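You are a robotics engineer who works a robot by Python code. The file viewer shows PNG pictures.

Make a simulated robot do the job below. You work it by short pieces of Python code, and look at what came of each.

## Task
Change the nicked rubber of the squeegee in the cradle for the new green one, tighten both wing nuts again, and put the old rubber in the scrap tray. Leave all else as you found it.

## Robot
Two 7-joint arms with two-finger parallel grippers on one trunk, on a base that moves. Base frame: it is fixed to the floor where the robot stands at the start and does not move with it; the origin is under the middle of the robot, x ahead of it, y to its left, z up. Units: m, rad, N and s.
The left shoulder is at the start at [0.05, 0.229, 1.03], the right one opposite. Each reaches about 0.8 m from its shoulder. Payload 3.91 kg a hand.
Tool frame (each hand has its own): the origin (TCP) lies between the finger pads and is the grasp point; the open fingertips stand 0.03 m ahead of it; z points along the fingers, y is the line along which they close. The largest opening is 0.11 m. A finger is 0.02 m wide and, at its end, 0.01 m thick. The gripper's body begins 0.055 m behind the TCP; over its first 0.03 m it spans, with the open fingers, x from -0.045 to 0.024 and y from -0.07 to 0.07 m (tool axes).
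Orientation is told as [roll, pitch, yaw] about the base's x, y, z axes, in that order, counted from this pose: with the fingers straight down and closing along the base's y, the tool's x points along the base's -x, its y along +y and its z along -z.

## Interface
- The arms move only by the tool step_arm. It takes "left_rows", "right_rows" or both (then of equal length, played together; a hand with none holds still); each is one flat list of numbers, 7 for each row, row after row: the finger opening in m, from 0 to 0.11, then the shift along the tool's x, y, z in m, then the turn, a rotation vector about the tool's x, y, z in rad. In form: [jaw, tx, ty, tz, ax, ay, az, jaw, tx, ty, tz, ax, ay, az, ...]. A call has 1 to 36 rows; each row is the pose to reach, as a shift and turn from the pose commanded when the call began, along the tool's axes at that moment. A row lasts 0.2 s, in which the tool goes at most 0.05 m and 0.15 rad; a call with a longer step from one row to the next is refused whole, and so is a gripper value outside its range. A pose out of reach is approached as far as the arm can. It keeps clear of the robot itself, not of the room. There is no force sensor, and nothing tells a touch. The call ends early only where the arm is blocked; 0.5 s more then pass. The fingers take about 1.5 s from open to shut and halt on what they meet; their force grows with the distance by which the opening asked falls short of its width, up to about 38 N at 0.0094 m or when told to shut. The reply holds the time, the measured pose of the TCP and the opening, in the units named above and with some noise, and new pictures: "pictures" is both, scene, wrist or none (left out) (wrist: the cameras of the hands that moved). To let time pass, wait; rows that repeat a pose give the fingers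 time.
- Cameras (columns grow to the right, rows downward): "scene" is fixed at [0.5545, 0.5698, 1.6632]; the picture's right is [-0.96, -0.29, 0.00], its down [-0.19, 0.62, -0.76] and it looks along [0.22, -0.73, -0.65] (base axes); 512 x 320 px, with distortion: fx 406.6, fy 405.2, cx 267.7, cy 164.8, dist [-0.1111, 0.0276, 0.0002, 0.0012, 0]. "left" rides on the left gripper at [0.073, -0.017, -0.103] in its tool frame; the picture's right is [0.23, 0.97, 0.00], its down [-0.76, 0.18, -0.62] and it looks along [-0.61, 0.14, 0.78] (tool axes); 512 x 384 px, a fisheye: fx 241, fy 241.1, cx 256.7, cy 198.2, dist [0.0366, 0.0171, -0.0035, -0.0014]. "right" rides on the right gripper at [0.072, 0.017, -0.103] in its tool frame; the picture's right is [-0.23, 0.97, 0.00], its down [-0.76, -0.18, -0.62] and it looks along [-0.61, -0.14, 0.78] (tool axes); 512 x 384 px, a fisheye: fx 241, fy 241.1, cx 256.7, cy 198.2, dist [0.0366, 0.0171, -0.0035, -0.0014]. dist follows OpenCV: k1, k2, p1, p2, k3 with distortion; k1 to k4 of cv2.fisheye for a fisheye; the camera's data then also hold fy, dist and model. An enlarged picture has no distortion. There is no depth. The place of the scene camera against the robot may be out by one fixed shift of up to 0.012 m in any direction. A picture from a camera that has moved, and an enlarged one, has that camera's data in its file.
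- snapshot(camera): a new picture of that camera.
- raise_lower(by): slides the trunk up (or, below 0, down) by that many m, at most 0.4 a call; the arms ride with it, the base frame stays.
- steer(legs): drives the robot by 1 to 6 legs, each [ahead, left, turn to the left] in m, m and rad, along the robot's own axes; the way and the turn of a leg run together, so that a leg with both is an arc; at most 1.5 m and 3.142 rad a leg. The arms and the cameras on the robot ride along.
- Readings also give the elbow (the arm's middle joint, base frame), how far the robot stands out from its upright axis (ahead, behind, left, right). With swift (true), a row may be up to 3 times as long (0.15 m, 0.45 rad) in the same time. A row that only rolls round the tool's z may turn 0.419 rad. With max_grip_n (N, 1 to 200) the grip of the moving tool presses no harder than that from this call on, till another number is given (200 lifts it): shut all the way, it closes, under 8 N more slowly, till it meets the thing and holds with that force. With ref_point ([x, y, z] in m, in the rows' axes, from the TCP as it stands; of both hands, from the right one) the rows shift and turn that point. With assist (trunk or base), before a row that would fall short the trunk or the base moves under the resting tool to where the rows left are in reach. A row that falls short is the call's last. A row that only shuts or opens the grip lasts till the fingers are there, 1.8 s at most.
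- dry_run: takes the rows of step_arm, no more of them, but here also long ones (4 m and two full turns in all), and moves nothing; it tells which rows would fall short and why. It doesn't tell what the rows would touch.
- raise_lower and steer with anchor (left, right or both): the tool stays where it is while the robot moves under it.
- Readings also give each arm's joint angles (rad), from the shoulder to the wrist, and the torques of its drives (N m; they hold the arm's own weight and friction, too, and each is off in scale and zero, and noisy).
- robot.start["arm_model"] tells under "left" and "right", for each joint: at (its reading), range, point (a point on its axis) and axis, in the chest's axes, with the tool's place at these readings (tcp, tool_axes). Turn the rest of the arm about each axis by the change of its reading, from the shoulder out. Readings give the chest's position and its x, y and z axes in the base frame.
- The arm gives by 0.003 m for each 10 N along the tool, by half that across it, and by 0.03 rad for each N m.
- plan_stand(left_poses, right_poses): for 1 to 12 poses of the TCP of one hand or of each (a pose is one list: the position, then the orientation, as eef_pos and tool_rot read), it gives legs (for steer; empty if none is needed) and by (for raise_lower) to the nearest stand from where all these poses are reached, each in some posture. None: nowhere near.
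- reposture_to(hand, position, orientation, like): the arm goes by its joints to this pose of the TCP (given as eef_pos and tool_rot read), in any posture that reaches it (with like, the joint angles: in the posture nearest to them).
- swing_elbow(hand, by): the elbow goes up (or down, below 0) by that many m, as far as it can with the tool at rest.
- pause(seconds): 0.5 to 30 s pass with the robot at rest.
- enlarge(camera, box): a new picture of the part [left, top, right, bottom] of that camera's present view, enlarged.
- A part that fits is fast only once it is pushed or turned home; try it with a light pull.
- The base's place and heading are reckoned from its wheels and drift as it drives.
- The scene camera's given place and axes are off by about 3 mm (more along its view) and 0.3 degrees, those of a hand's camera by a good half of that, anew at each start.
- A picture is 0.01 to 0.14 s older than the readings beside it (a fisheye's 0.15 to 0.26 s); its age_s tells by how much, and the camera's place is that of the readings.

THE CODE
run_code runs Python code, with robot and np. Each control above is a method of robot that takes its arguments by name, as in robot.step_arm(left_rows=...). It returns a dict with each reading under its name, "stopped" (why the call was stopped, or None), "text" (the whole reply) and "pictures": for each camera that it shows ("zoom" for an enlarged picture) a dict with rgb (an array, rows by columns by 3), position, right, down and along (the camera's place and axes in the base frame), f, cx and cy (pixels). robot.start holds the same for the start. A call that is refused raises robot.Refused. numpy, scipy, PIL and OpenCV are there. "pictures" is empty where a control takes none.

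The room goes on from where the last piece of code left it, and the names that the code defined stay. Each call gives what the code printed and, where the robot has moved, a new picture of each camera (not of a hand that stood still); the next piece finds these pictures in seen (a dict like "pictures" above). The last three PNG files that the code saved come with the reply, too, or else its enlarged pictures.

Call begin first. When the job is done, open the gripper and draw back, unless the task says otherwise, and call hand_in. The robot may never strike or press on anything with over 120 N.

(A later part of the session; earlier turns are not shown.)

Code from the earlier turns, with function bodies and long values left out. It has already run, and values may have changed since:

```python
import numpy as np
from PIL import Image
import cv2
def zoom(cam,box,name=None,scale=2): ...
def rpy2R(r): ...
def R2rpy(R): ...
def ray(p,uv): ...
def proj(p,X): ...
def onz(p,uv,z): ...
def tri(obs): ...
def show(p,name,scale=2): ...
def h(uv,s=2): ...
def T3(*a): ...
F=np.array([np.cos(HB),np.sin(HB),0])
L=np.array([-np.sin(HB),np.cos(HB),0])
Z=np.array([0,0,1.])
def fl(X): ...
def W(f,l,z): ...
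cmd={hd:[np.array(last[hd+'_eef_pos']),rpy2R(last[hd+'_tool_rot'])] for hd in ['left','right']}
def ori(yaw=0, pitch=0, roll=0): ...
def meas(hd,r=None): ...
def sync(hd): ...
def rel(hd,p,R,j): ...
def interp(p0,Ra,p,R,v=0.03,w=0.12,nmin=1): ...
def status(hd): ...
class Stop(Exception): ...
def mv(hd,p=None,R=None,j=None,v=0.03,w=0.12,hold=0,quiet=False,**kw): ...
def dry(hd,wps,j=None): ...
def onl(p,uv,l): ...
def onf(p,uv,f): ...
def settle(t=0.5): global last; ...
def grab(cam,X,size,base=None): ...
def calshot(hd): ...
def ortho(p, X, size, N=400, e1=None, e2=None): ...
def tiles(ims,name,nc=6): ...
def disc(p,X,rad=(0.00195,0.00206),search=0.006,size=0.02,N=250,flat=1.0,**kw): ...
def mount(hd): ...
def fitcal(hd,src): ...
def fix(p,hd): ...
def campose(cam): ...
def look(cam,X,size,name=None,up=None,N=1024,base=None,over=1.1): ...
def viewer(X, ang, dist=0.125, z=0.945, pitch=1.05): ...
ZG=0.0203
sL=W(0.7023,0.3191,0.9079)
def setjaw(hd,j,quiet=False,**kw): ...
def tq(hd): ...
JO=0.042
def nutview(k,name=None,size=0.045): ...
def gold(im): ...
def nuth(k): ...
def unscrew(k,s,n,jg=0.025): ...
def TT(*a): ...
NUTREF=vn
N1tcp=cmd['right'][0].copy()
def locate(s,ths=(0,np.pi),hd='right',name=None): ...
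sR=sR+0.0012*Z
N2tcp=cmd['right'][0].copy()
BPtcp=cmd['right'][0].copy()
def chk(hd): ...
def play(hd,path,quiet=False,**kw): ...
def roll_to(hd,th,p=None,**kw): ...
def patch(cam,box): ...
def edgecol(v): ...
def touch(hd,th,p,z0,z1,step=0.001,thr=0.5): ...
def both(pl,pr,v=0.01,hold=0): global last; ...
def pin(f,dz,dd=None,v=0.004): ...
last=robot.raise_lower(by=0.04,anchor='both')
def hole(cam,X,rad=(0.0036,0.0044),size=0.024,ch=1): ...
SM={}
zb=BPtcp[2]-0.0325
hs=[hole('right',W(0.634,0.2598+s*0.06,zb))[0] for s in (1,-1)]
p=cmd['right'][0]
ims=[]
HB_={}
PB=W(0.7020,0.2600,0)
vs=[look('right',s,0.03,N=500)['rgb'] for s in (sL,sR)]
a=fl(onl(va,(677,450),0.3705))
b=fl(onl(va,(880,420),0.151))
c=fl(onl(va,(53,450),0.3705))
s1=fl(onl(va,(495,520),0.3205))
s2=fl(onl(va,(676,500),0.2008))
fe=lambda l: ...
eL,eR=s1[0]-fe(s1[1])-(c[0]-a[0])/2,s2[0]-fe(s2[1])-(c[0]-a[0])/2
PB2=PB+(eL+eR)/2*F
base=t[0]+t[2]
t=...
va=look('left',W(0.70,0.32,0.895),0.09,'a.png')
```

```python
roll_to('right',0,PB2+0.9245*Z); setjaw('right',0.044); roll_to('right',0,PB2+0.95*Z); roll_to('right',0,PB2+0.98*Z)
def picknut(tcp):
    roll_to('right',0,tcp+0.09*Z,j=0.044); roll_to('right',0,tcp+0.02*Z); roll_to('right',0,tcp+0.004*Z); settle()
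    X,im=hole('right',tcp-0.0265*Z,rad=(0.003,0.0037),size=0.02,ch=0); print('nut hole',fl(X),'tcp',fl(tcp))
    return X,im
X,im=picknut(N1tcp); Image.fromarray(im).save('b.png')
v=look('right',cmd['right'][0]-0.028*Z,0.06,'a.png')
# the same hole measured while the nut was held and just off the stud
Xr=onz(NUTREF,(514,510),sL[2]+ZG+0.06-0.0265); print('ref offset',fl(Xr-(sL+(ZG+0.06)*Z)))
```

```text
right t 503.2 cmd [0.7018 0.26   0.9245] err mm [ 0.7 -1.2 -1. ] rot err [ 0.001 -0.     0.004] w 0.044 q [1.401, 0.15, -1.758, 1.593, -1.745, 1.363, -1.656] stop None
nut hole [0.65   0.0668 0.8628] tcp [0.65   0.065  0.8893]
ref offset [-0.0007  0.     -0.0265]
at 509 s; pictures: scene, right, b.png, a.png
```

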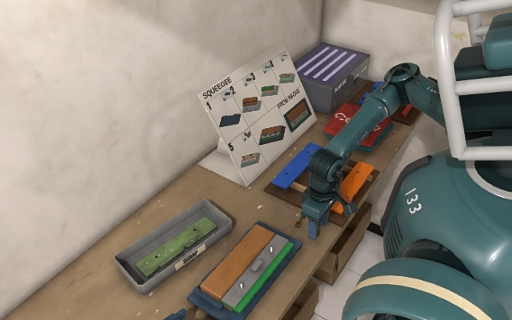

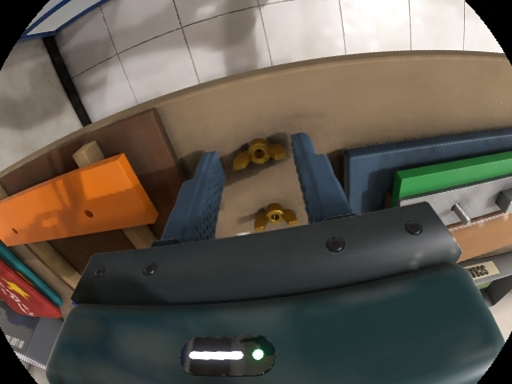

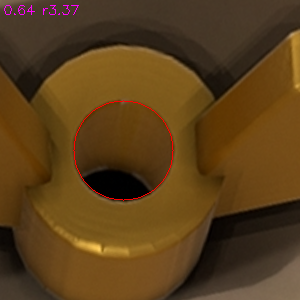

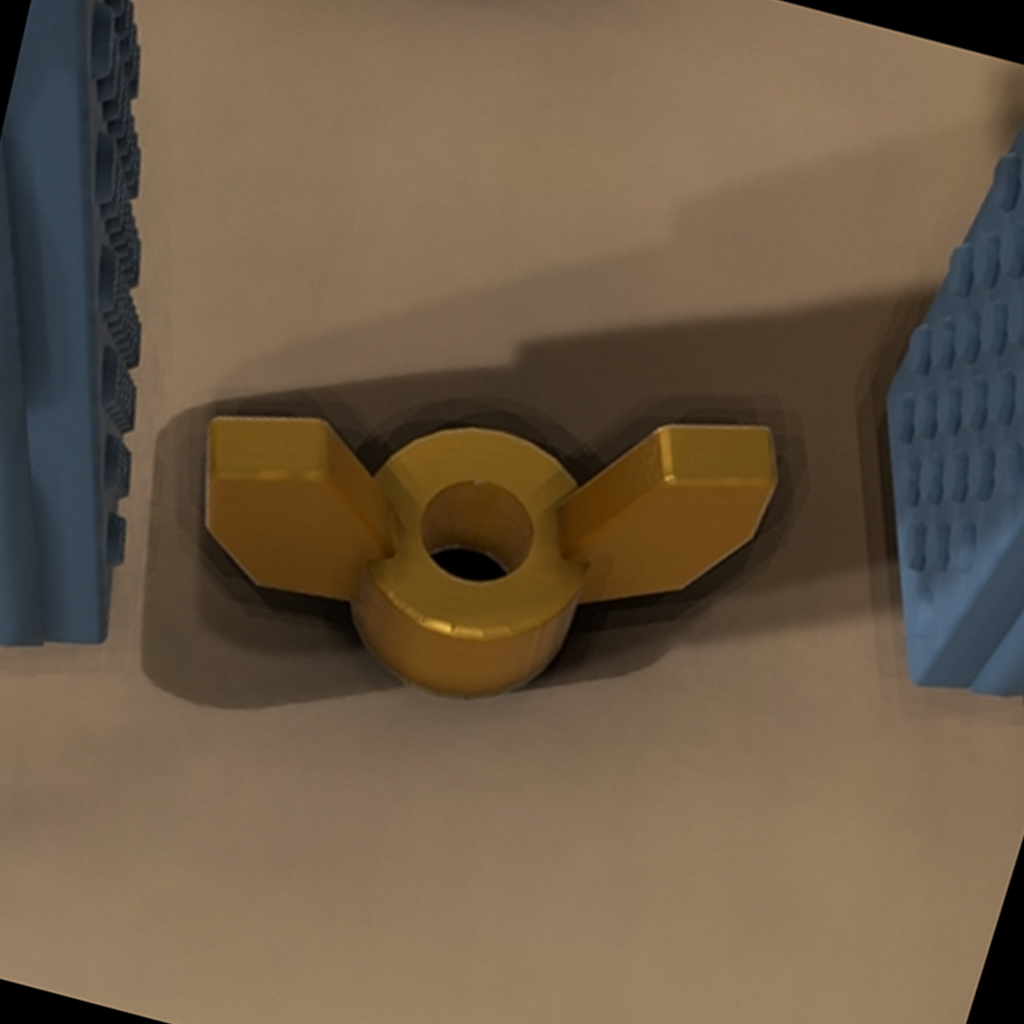

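```python
def gripnut(X,tcp):
    q=X+0.0004*F; q[2]=tcp[2]+0.0003
    roll_to('right',0,q+0.002*Z); roll_to('right',0,q); settle(); setjaw('right',0.023); settle()
    roll_to('right',0,q+0.01*Z); roll_to('right',0,q+0.09*Z); settle()
    p=cmd['right'][0]; Xh,im=hole('right',p-0.027*Z,rad=(0.003,0.0037),size=0.02,ch=0); print('in hand',fl(Xh-p)); return Xh-p,im
off,im1=gripnut(X,N1tcp)
roll_to('right',0,W(0.715,0.32,0.98)); roll_to('right',0,W(0.72,0.32,0.965)); settle()
z=look('right',sL,0.05,N=128)['src']; Xw,uv,sc,im=disc(z,sL); print('stud',fl(Xw),sc); SM['L']=Xw
PN=Xw-off; PN[2]=0
roll_to('right',0,PN+0.965*Z); roll_to('right',0,PN+0.952*Z); roll_to('right',0,PN+0.9475*Z); settle(); status('right')
va=look('left',W(0.70,0.32,0.905),0.05,'a.png')
vr=look('right',sL+0.005*Z,0.045,'b.png')
```

```text
right t 511.8 cmd [0.6504 0.0668 0.8896] err mm [ 1.  -1.2 -1. ] rot err [0.001 0.001 0.001] w 0.0309 q [1.365, 0.78, -1.885, 2.084, -1.939, 1.251, -1.745] stop None
in hand [-0.0008  0.     -0.027 ]
stud [0.703  0.3183 0.9079] 0.25585055
right t 520.6 cmd [0.7038 0.3183 0.9475] err mm [ 0.1 -1.4 -1.2] rot err [0.002 0.003 0.001] w 0.0309 q [1.436, -0.033, -1.735, 1.422, -1.681, 1.391, -1.656] stop None
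at 521 s; pictures: scene, right, a.png, b.png
```

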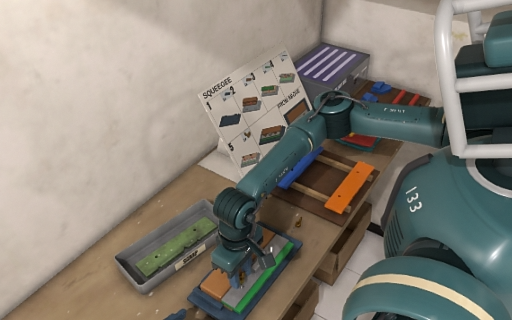

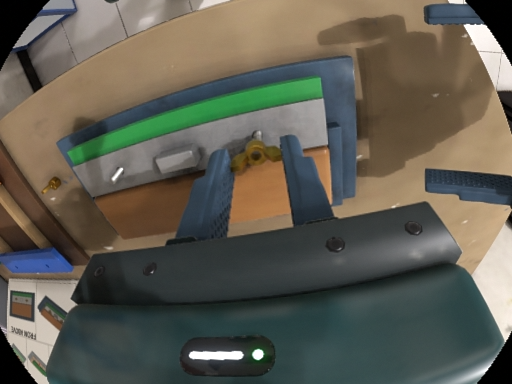

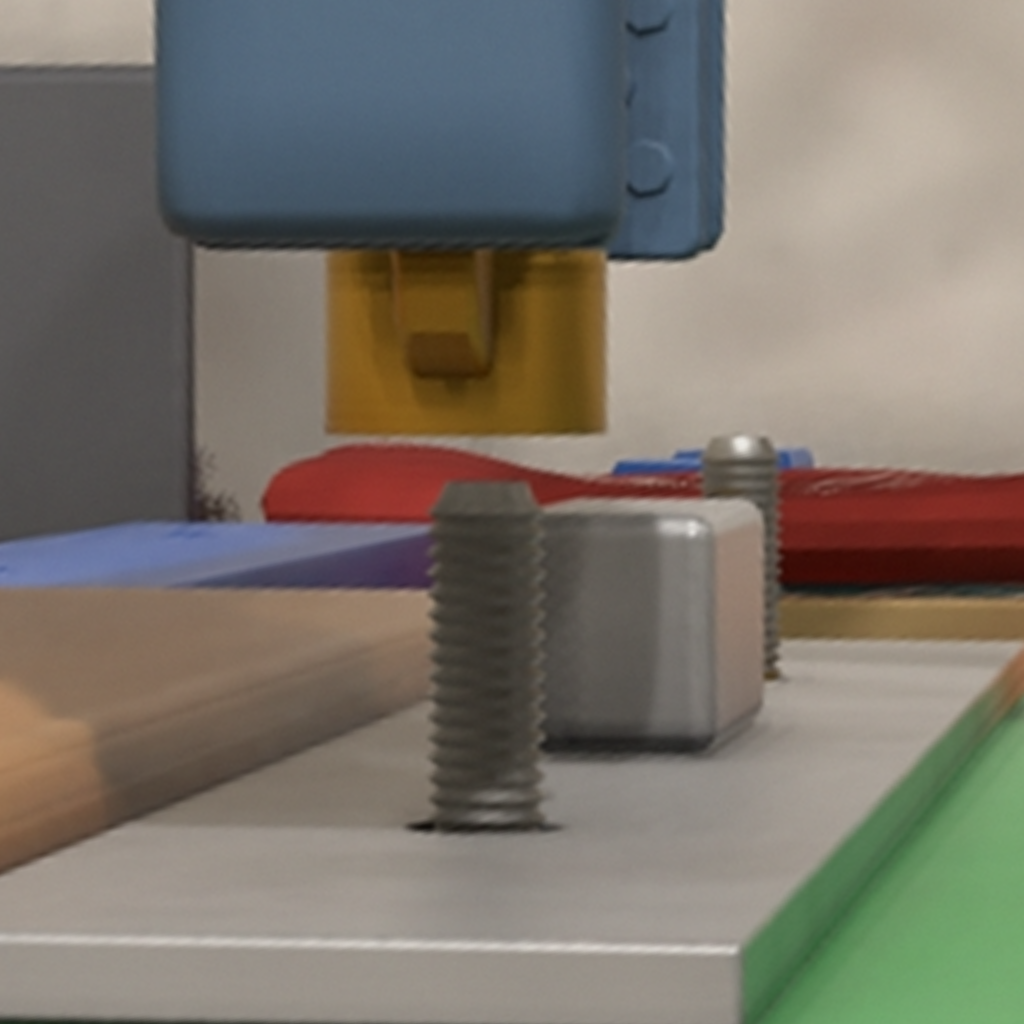

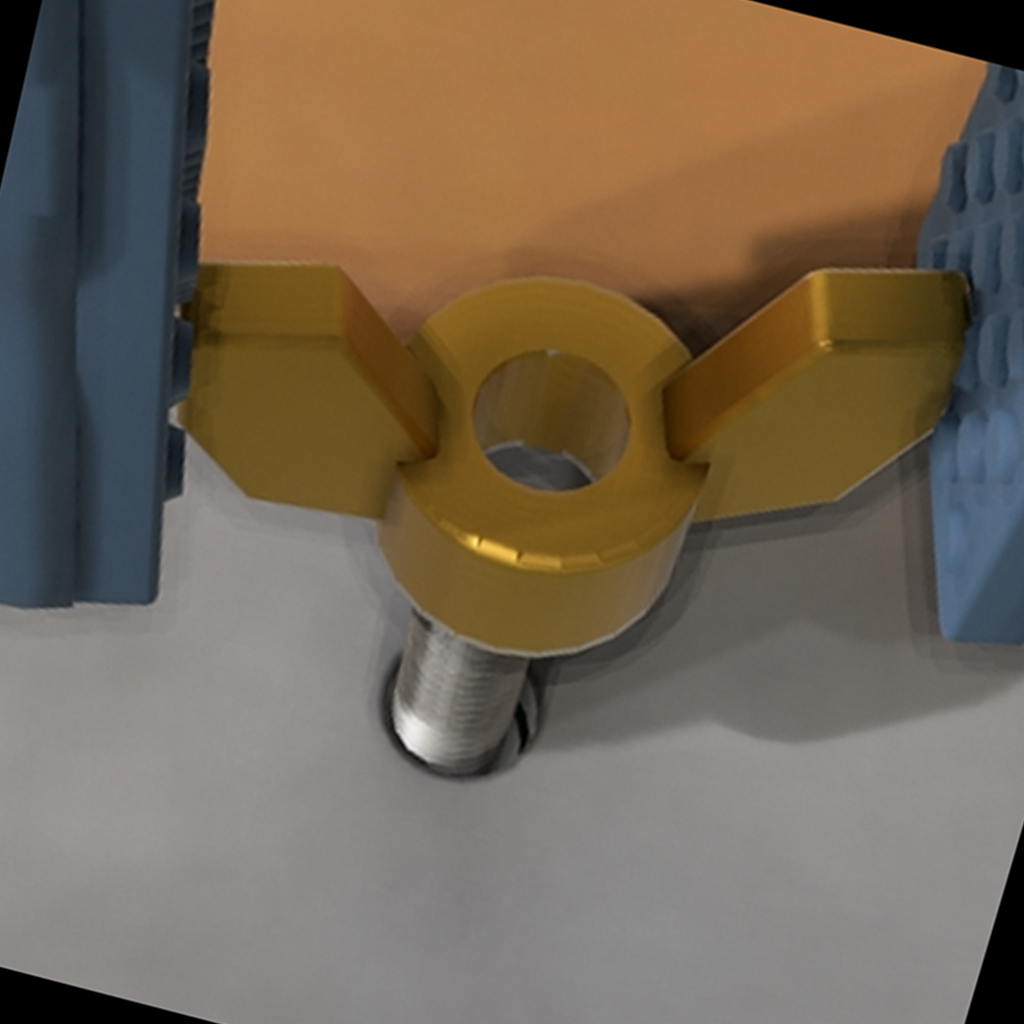

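```python
sb=fl(onz(vr,(458,712),0.8915)); print('stud base',sb,'cmd',fl(cmd['right'][0]))
dl=sb[1]-fl(cmd['right'][0])[1]
df=fl(onl(va,(487,520),0.3205))[0]-fl(onl(va,(467,400),0.3205-dl))[0]; print(df,dl)
PN=PN+df*F+dl*L
roll_to('right',0,PN+0.950*Z); roll_to('right',0,PN+0.9465*Z); settle(); status('right')
va=look('left',W(0.70,0.32,0.905),0.05,'a.png')
vr=look('right',sL+0.005*Z,0.045,'b.png')
```

```text
stud base [0.7018 0.3193 0.8915] cmd [0.7038 0.3183 0.9475]
-0.0011442639432134305 0.0010233236947965185
right t 522.1 cmd [0.7027 0.3193 0.9465] err mm [ 0.6 -0.1 -1.9] rot err [0.002 0.003 0.001] w 0.0309 q [1.433, -0.037, -1.738, 1.419, -1.682, 1.388, -1.656] stop None
at 522 s; pictures: scene, a.png, b.png
```

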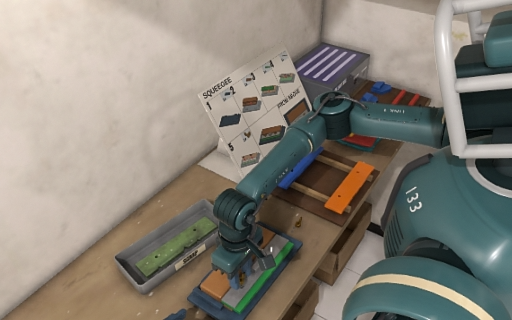

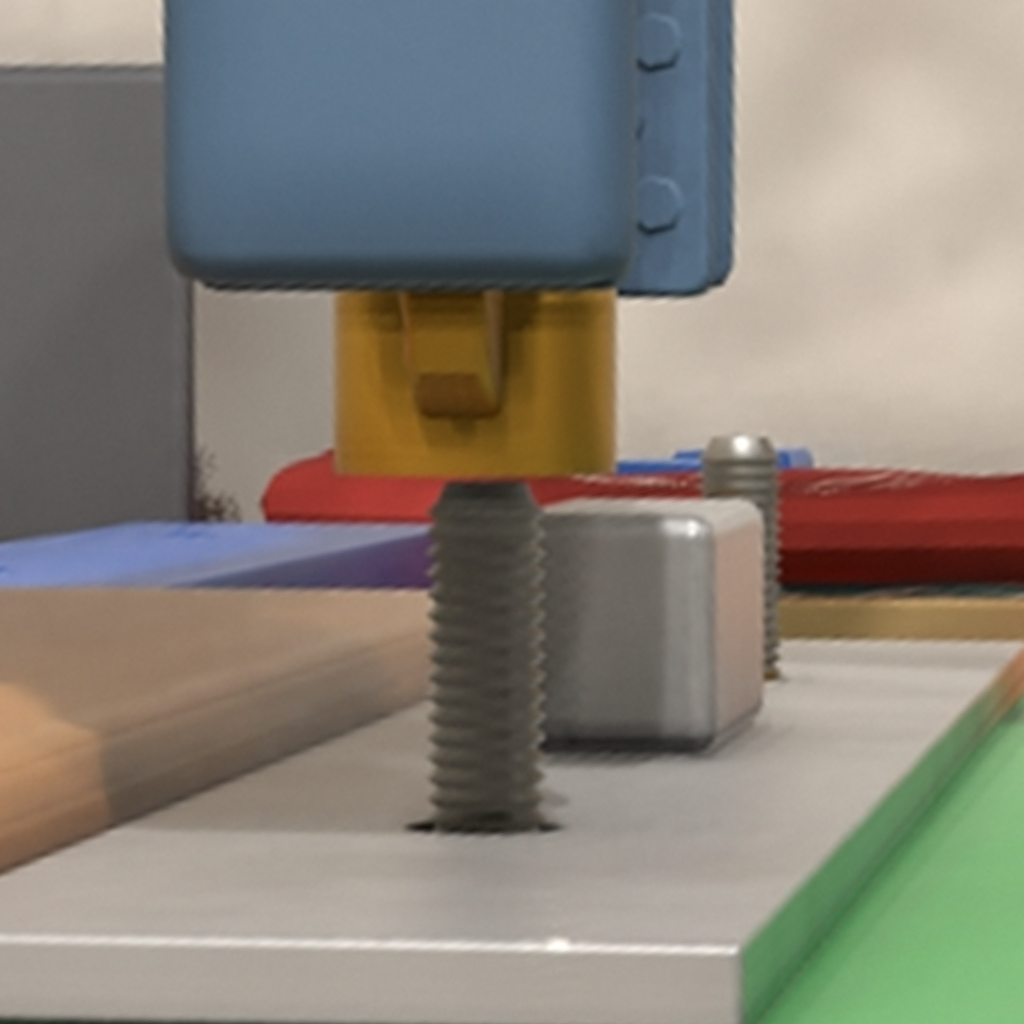

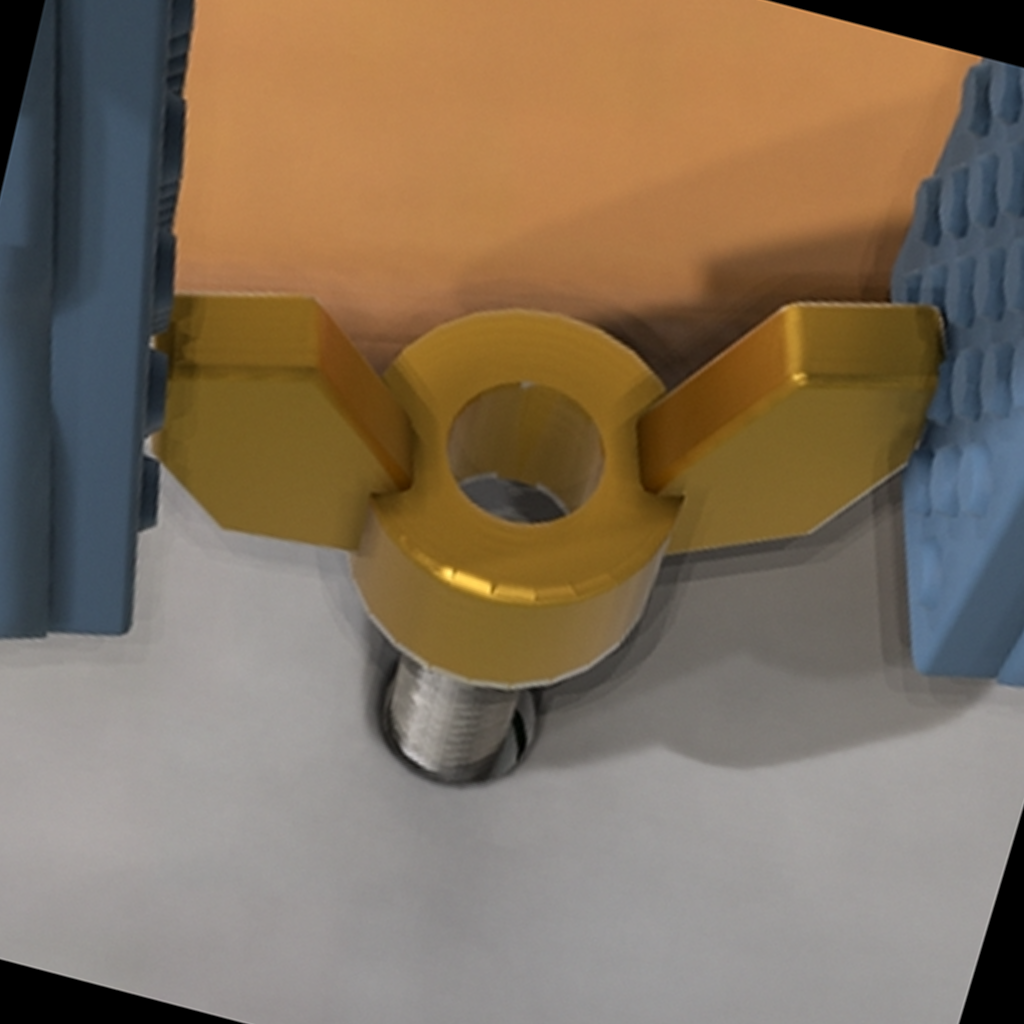

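```python
PN=PN-0.0005*F+0.0002*L
def slide(PN,zs,thr=1.2):
    settle(); t=tq('right'); base=t[0]+t[2]; print(t)
    for z in zs:
        roll_to('right',0,PN+z*Z); settle(); t=tq('right'); s=t[0]+t[2]; print(z,round(s-base,2),t)
        if s<base-thr: break
    return z
roll_to('right',0,PN+0.9463*Z)
z=slide(PN,[0.945,0.9435,0.942,0.940,0.938,0.936,0.9345,0.9335,0.9325,0.9315,0.9305],1.5)
va=look('left',W(0.70,0.32,0.90),0.05,'a.png')
vr=look('right',sL,0.045,'b.png',N=600)
```

```text
[ 9.98  0.51  4.43  1.28  0.   -0.06 -0.08]
0.945 0.56 [10.39  0.1   4.58  1.41  0.01 -0.04 -0.06]
0.9435 0.24 [10.34  0.33  4.31  1.32  0.   -0.08 -0.06]
0.942 0.64 [10.52  0.51  4.53  0.51 -0.23 -0.29 -0.08]
0.94 0.24 [10.11  0.57  4.54  1.31 -0.08 -0.15 -0.05]
0.938 0.12 [10.16  0.24  4.37  1.05 -0.04 -0.09 -0.08]
0.936 0.54 [10.39  0.18  4.56  1.17  0.01 -0.09 -0.06]
0.9345 0.12 [10.14  0.13  4.39  1.28 -0.01 -0.08 -0.08]
0.9335 0.16 [10.13  0.27  4.44  1.32  0.03 -0.09 -0.05]
0.9325 0.14 [10.07  0.46  4.48  1.31  0.01 -0.09 -0.06]
0.9315 -0.81 [ 9.7   0.27  3.9   1.16 -0.01 -0.15 -0.06]
0.9305 -2.08 [ 8.85  0.32  3.48  0.97 -0.04 -0.27 -0.05]
at 534 s; pictures: scene, right, a.png, b.png
```

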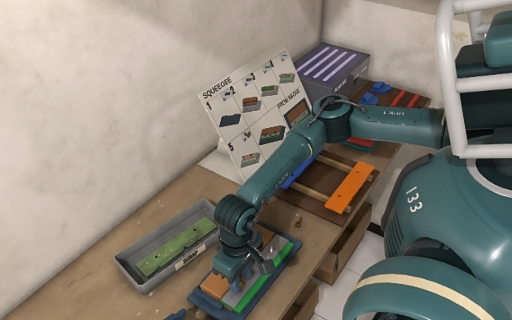

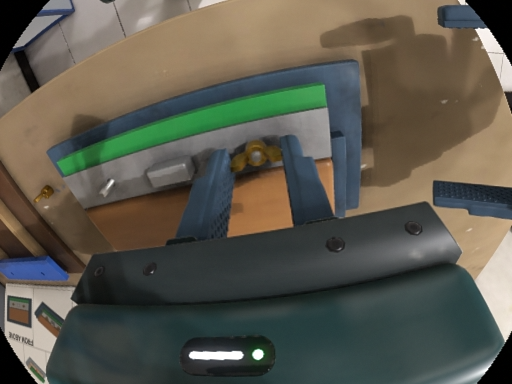

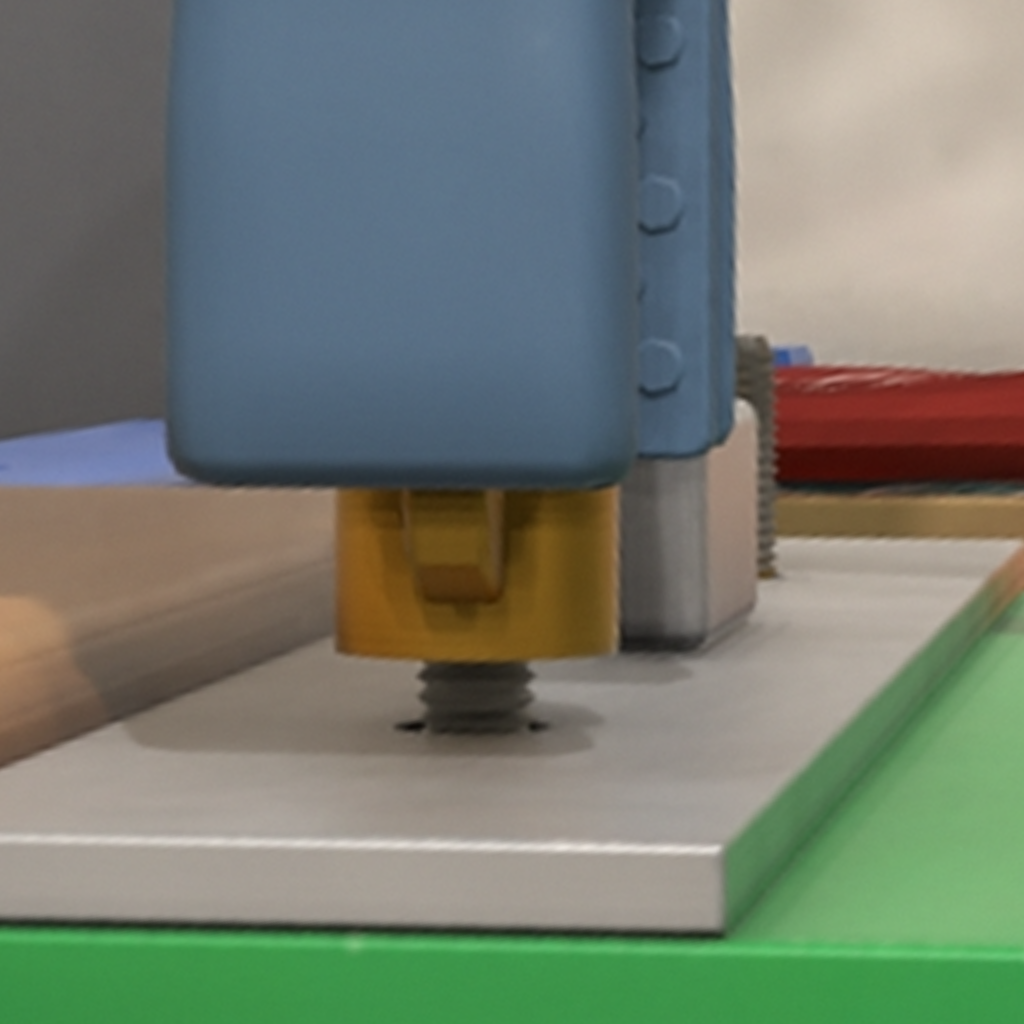

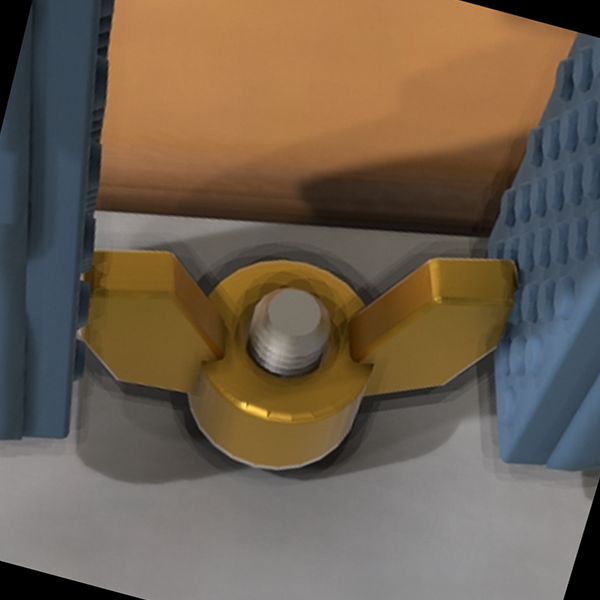

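```python
def gap(k,name=None):
    X=W(0.7012,{'L':0.3205,'R':0.2008}[k],0.895)
    v=look('left',X,0.04,N=500,name=name)
    m=cv2.morphologyEx(gold(v['rgb']).astype(np.uint8),cv2.MORPH_OPEN,np.ones((3,3)))
    rows=np.where(m[:,215:285].sum(1)>35)[0]
    return (round((250-rows.max())*40/500,2) if len(rows) else None),v['rgb']
NT={'L':0,'R':0}
def screw(k,PN,z0,n,first=False):
    vs=[]
    for i in range(n):
        zz=z0-0.0005*NT[k]
        if not(first and i==0):
            roll_to('right',0,PN+zz*Z,j=JO); setjaw('right',0.024,quiet=True)
            w0=last['right_gripper_width']
            if not 0.0295<w0<0.0335: raise Stop('width %f'%w0)
            roll_to('right',0,PN+(zz-0.001)*Z)
        roll_to('right',np.pi,step=0.3); t=tq('right'); w1=last['right_gripper_width']; NT[k]+=1
        setjaw('right',JO,quiet=True); roll_to('right',0); settle()
        g,im=gap(k); vs.append(im); print(NT[k],'w',w1,'tq',t,'h',g)
        if t[-1]>0.2: break
    return vs
g,im=gap('L'); print(g)
vs=[im]+screw('L',PN,0.9322,5,first=True)
tiles(vs,'a.png',3)
vr=look('right',sL,0.06,'b.png',N=600)
```

```text
-2.08
1 w 0.0309 tq [ 9.1  -0.47  3.98  1.87 -0.14  0.1  -0.02] h -2.56
2 w 0.0313 tq [10.39  1.33  3.77  1.86 -0.39  0.43  0.  ] h -3.04
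3 w 0.031 tq [ 8.74 -0.41  3.72  2.09 -0.01  0.06  0.03] h -3.6
4 w 0.031 tq [10.15  0.39  4.42  1.23 -0.22  0.54  0.02] h -4.08
5 w 0.0308 tq [ 9.16  0.08  3.51  1.48 -0.16  0.33  0.02] h -4.72
at 570 s; pictures: scene, right, a.png, b.png
```

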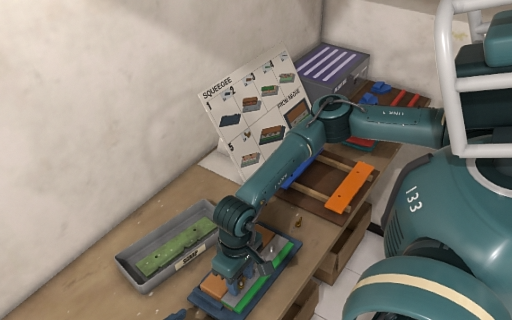

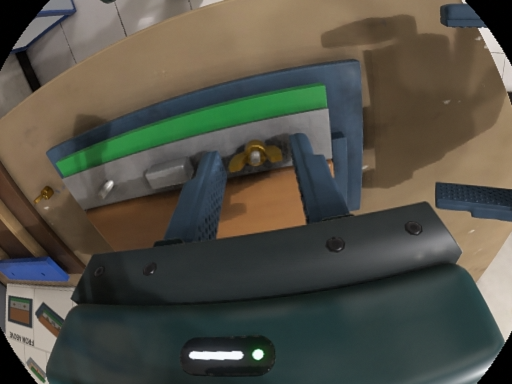

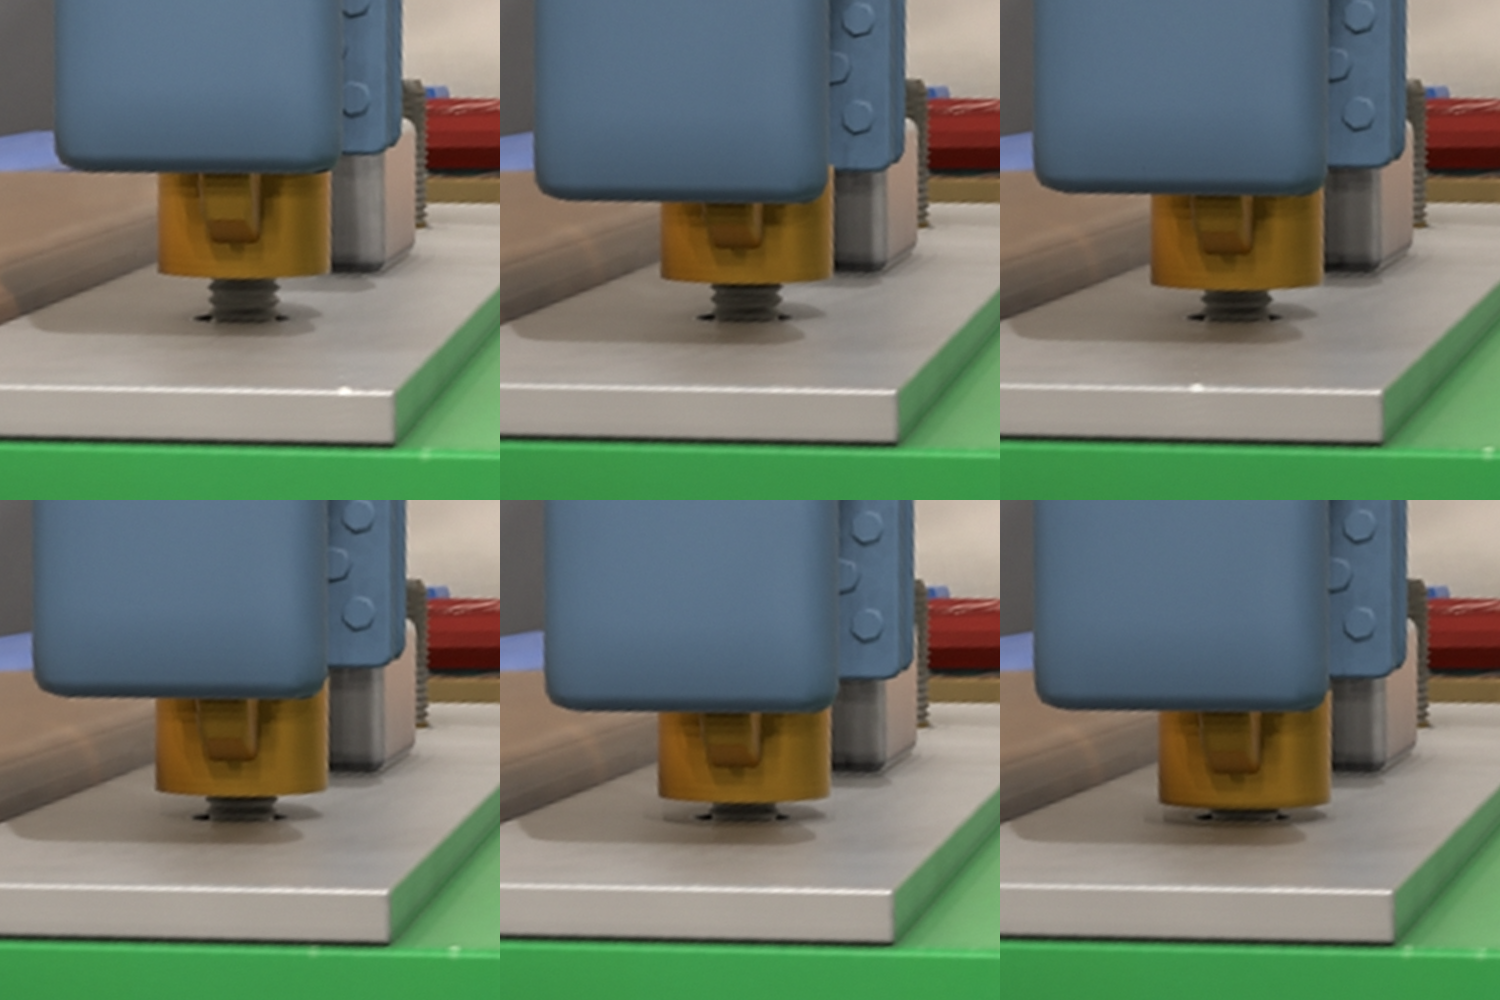

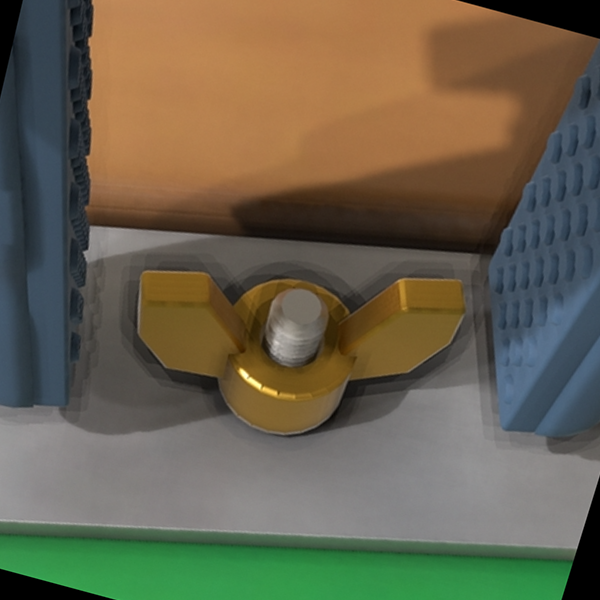

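```python
PNL=PN.copy()
roll_to('right',0,PN+0.945*Z); roll_to('right',0,PN+0.98*Z)
mv('left',W(0.63,0.43,0.935),ori(-np.pi/2+0.25,1.05),v=0.02)
X,im=picknut(N2tcp)
assert np.linalg.norm((X-N2tcp)[:2])<0.004
off,im1=gripnut(X,N2tcp)
roll_to('right',0,W(0.715,0.20,0.98)); roll_to('right',0,W(0.72,0.20,0.965)); settle()
z=look('right',sR,0.05,N=128)['src']; Xw,uv,sc,im=disc(z,sR); print('stud',fl(Xw),sc); SM['R']=Xw
PN=Xw+0.0002*F; PN[2]=0
roll_to('right',0,PN+0.965*Z); roll_to('right',0,PN+0.952*Z); roll_to('right',0,PN+0.9475*Z); settle(); status('right')
va=look('left',W(0.7012,0.2008,0.905),0.05,'a.png')
vr=look('right',sR+0.005*Z,0.045,'b.png')
```

```text
left t 572.8 cmd [0.63  0.43  0.935] err mm [ 1.  -0.4 -1.7] rot err [ 0.004 -0.001 -0.   ] w 0.11 q [0.571, 1.401, -1.251, 2.061, 2.454, -0.496, -1.665] stop None
nut hole [0.7043 0.0666 0.8627] tcp [0.705  0.065  0.8892]
right t 579.5 cmd [0.7047 0.0666 0.8895] err mm [ 1.2 -1.  -2.8] rot err [0.    0.001 0.   ] w 0.0307 q [1.36, 0.712, -1.838, 1.873, -1.857, 1.241, -1.899] stop None
in hand [ 0.     -0.0003 -0.027 ]
stud [0.7028 0.1992 0.908 ] 0.24564765
right t 586.9 cmd [0.703  0.1992 0.9475] err mm [ 0.6  1.1 -1.3] rot err [ 0.     0.    -0.002] w 0.0307 q [1.463, 0.339, -1.763, 1.765, -1.717, 1.37, -1.677] stop None
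at 587 s; pictures: scene, right, left, a.png, b.png
```

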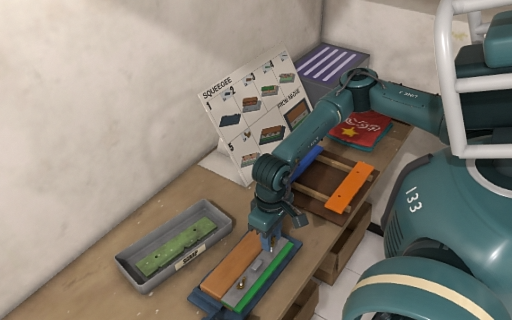

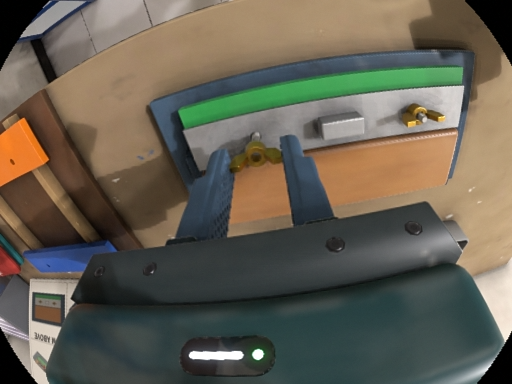

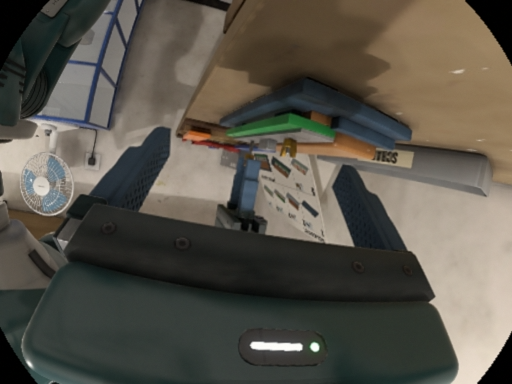

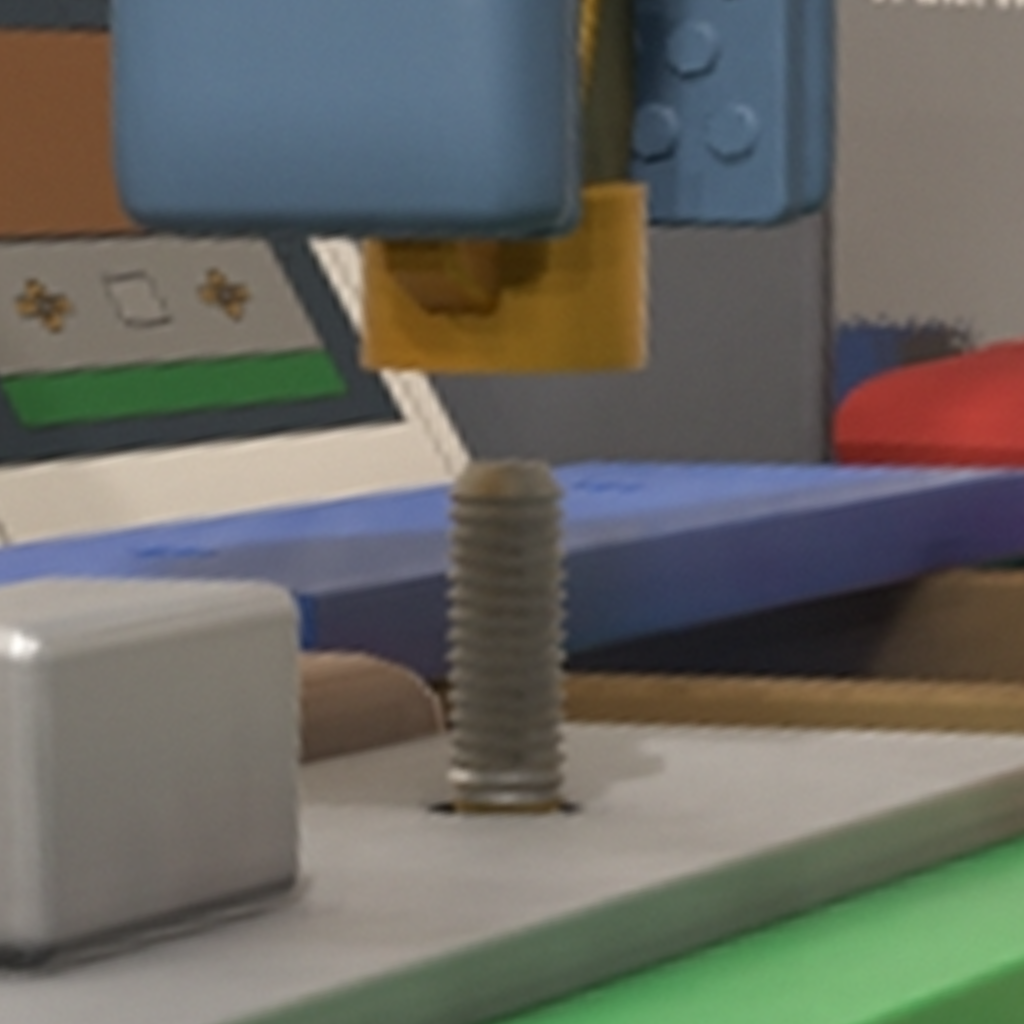

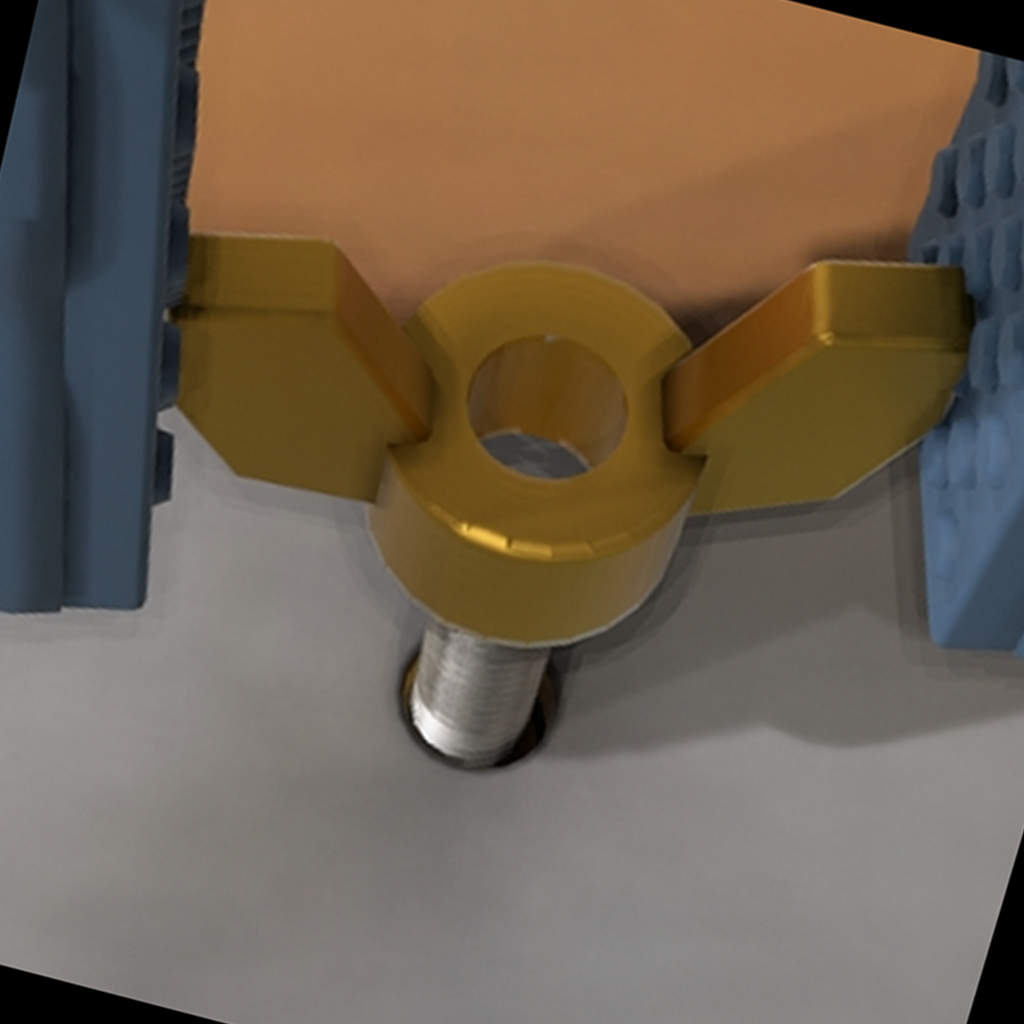

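```python
sb=fl(onz(vr,(476,705),0.8905)); print('stud base',sb,'cmd',fl(cmd['right'][0]))
dl=sb[1]-(fl(cmd['right'][0])[1]+off@L); print(dl)
PN=PN+dl*L-0.27*dl*F
roll_to('right',0,PN+0.9465*Z)
z=slide(PN,[0.945,0.9435,0.942,0.9405,0.939,0.937,0.935,0.9335,0.9325,0.9315,0.9305,0.9295,0.9285],1.5)
va=look('left',W(0.7012,0.2008,0.90),0.05,'a.png',N=700)
vr=look('right',sR,0.045,'b.png',N=600)
```

```text
stud base [0.7022 0.1987 0.8905] cmd [0.703  0.1992 0.9475]
-0.000180215242391063
[10.07  1.13  4.72  1.42  0.01 -0.09 -0.08]
0.945 -0.4 [ 9.89  0.84  4.5   1.6   0.01 -0.07 -0.07]
0.9435 -0.17 [10.15  1.12  4.47  1.42 -0.01 -0.07 -0.04]
0.942 -0.77 [ 9.79  0.72  4.23  1.4  -0.02 -0.07 -0.06]
0.9405 0.02 [10.23  1.13  4.58  1.4  -0.04 -0.03 -0.05]
0.939 -0.1 [10.11  0.69  4.58  1.41 -0.01 -0.03 -0.05]
0.937 -0.02 [10.14  0.88  4.63  1.6   0.   -0.04 -0.07]
0.935 0.01 [10.33  1.18  4.47  1.96 -0.01 -0.06 -0.08]
0.9335 -0.74 [ 9.85  2.04  4.2   0.95 -0.18  0.4  -0.04]
0.9325 -0.34 [10.08  0.85  4.37  1.52 -0.06  0.13 -0.07]
0.9315 -0.29 [ 9.96  1.22  4.54  1.68 -0.01 -0.02 -0.07]
0.9305 0.67 [10.6   1.23  4.86  1.29 -0.14  0.23 -0.06]
0.9295 0.28 [10.76  2.01  4.31  0.45 -0.26  0.45 -0.08]
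0.9285 -0.79 [10.09  1.78  3.91  0.26 -0.27  0.39 -0.09]
at 601 s; pictures: scene, right, a.png, b.png
```

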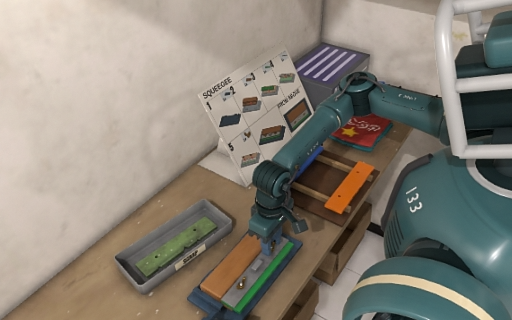

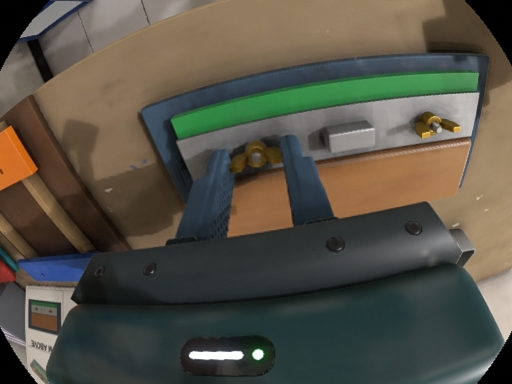

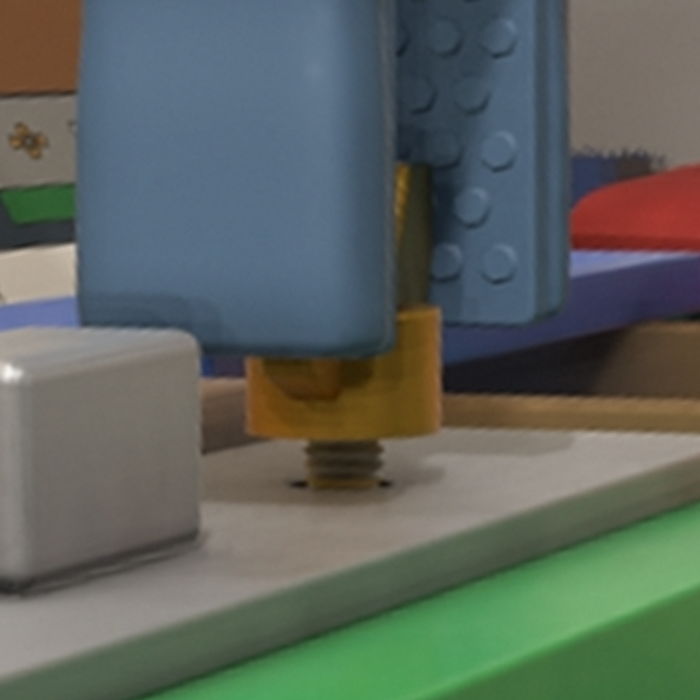

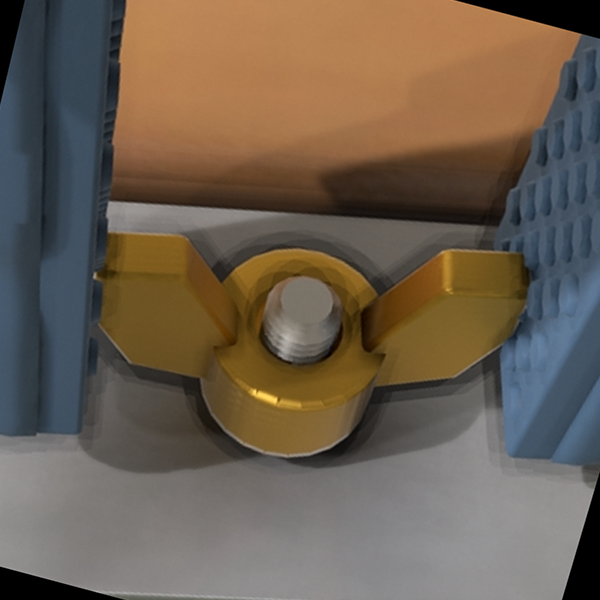

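```python
PN=PN-0.0006*F
roll_to('right',0,PN+0.9283*Z); settle(); print(tq('right'))
g,im=gap('R'); print(g)
vs=[im]+screw('R',PN,0.9306,5,first=True)
tiles(vs,'a.png',3)
vr=look('right',sR,0.06,'b.png',N=600)
```

```text
[ 9.85  2.    3.82  0.42 -0.3   0.37 -0.06]
-1.28
1 w 0.0307 tq [ 9.62  1.67  4.37  0.59 -0.52  0.09  0.  ] h -2.24
2 w 0.0311 tq [ 9.09  1.69  3.67  1.47 -0.26  0.42  0.02] h -2.24
3 w 0.0311 tq [10.22  1.79  4.78  0.67 -0.49  0.21  0.  ] h -4.4
4 w 0.0311 tq [ 9.39  1.3   4.38  1.75 -0.43 -0.27  0.  ] h -4.64
5 w 0.0311 tq [ 9.21  0.73  4.25  0.9  -0.39 -0.15  0.01] h -4.64
at 638 s; pictures: scene, right, a.png, b.png
```

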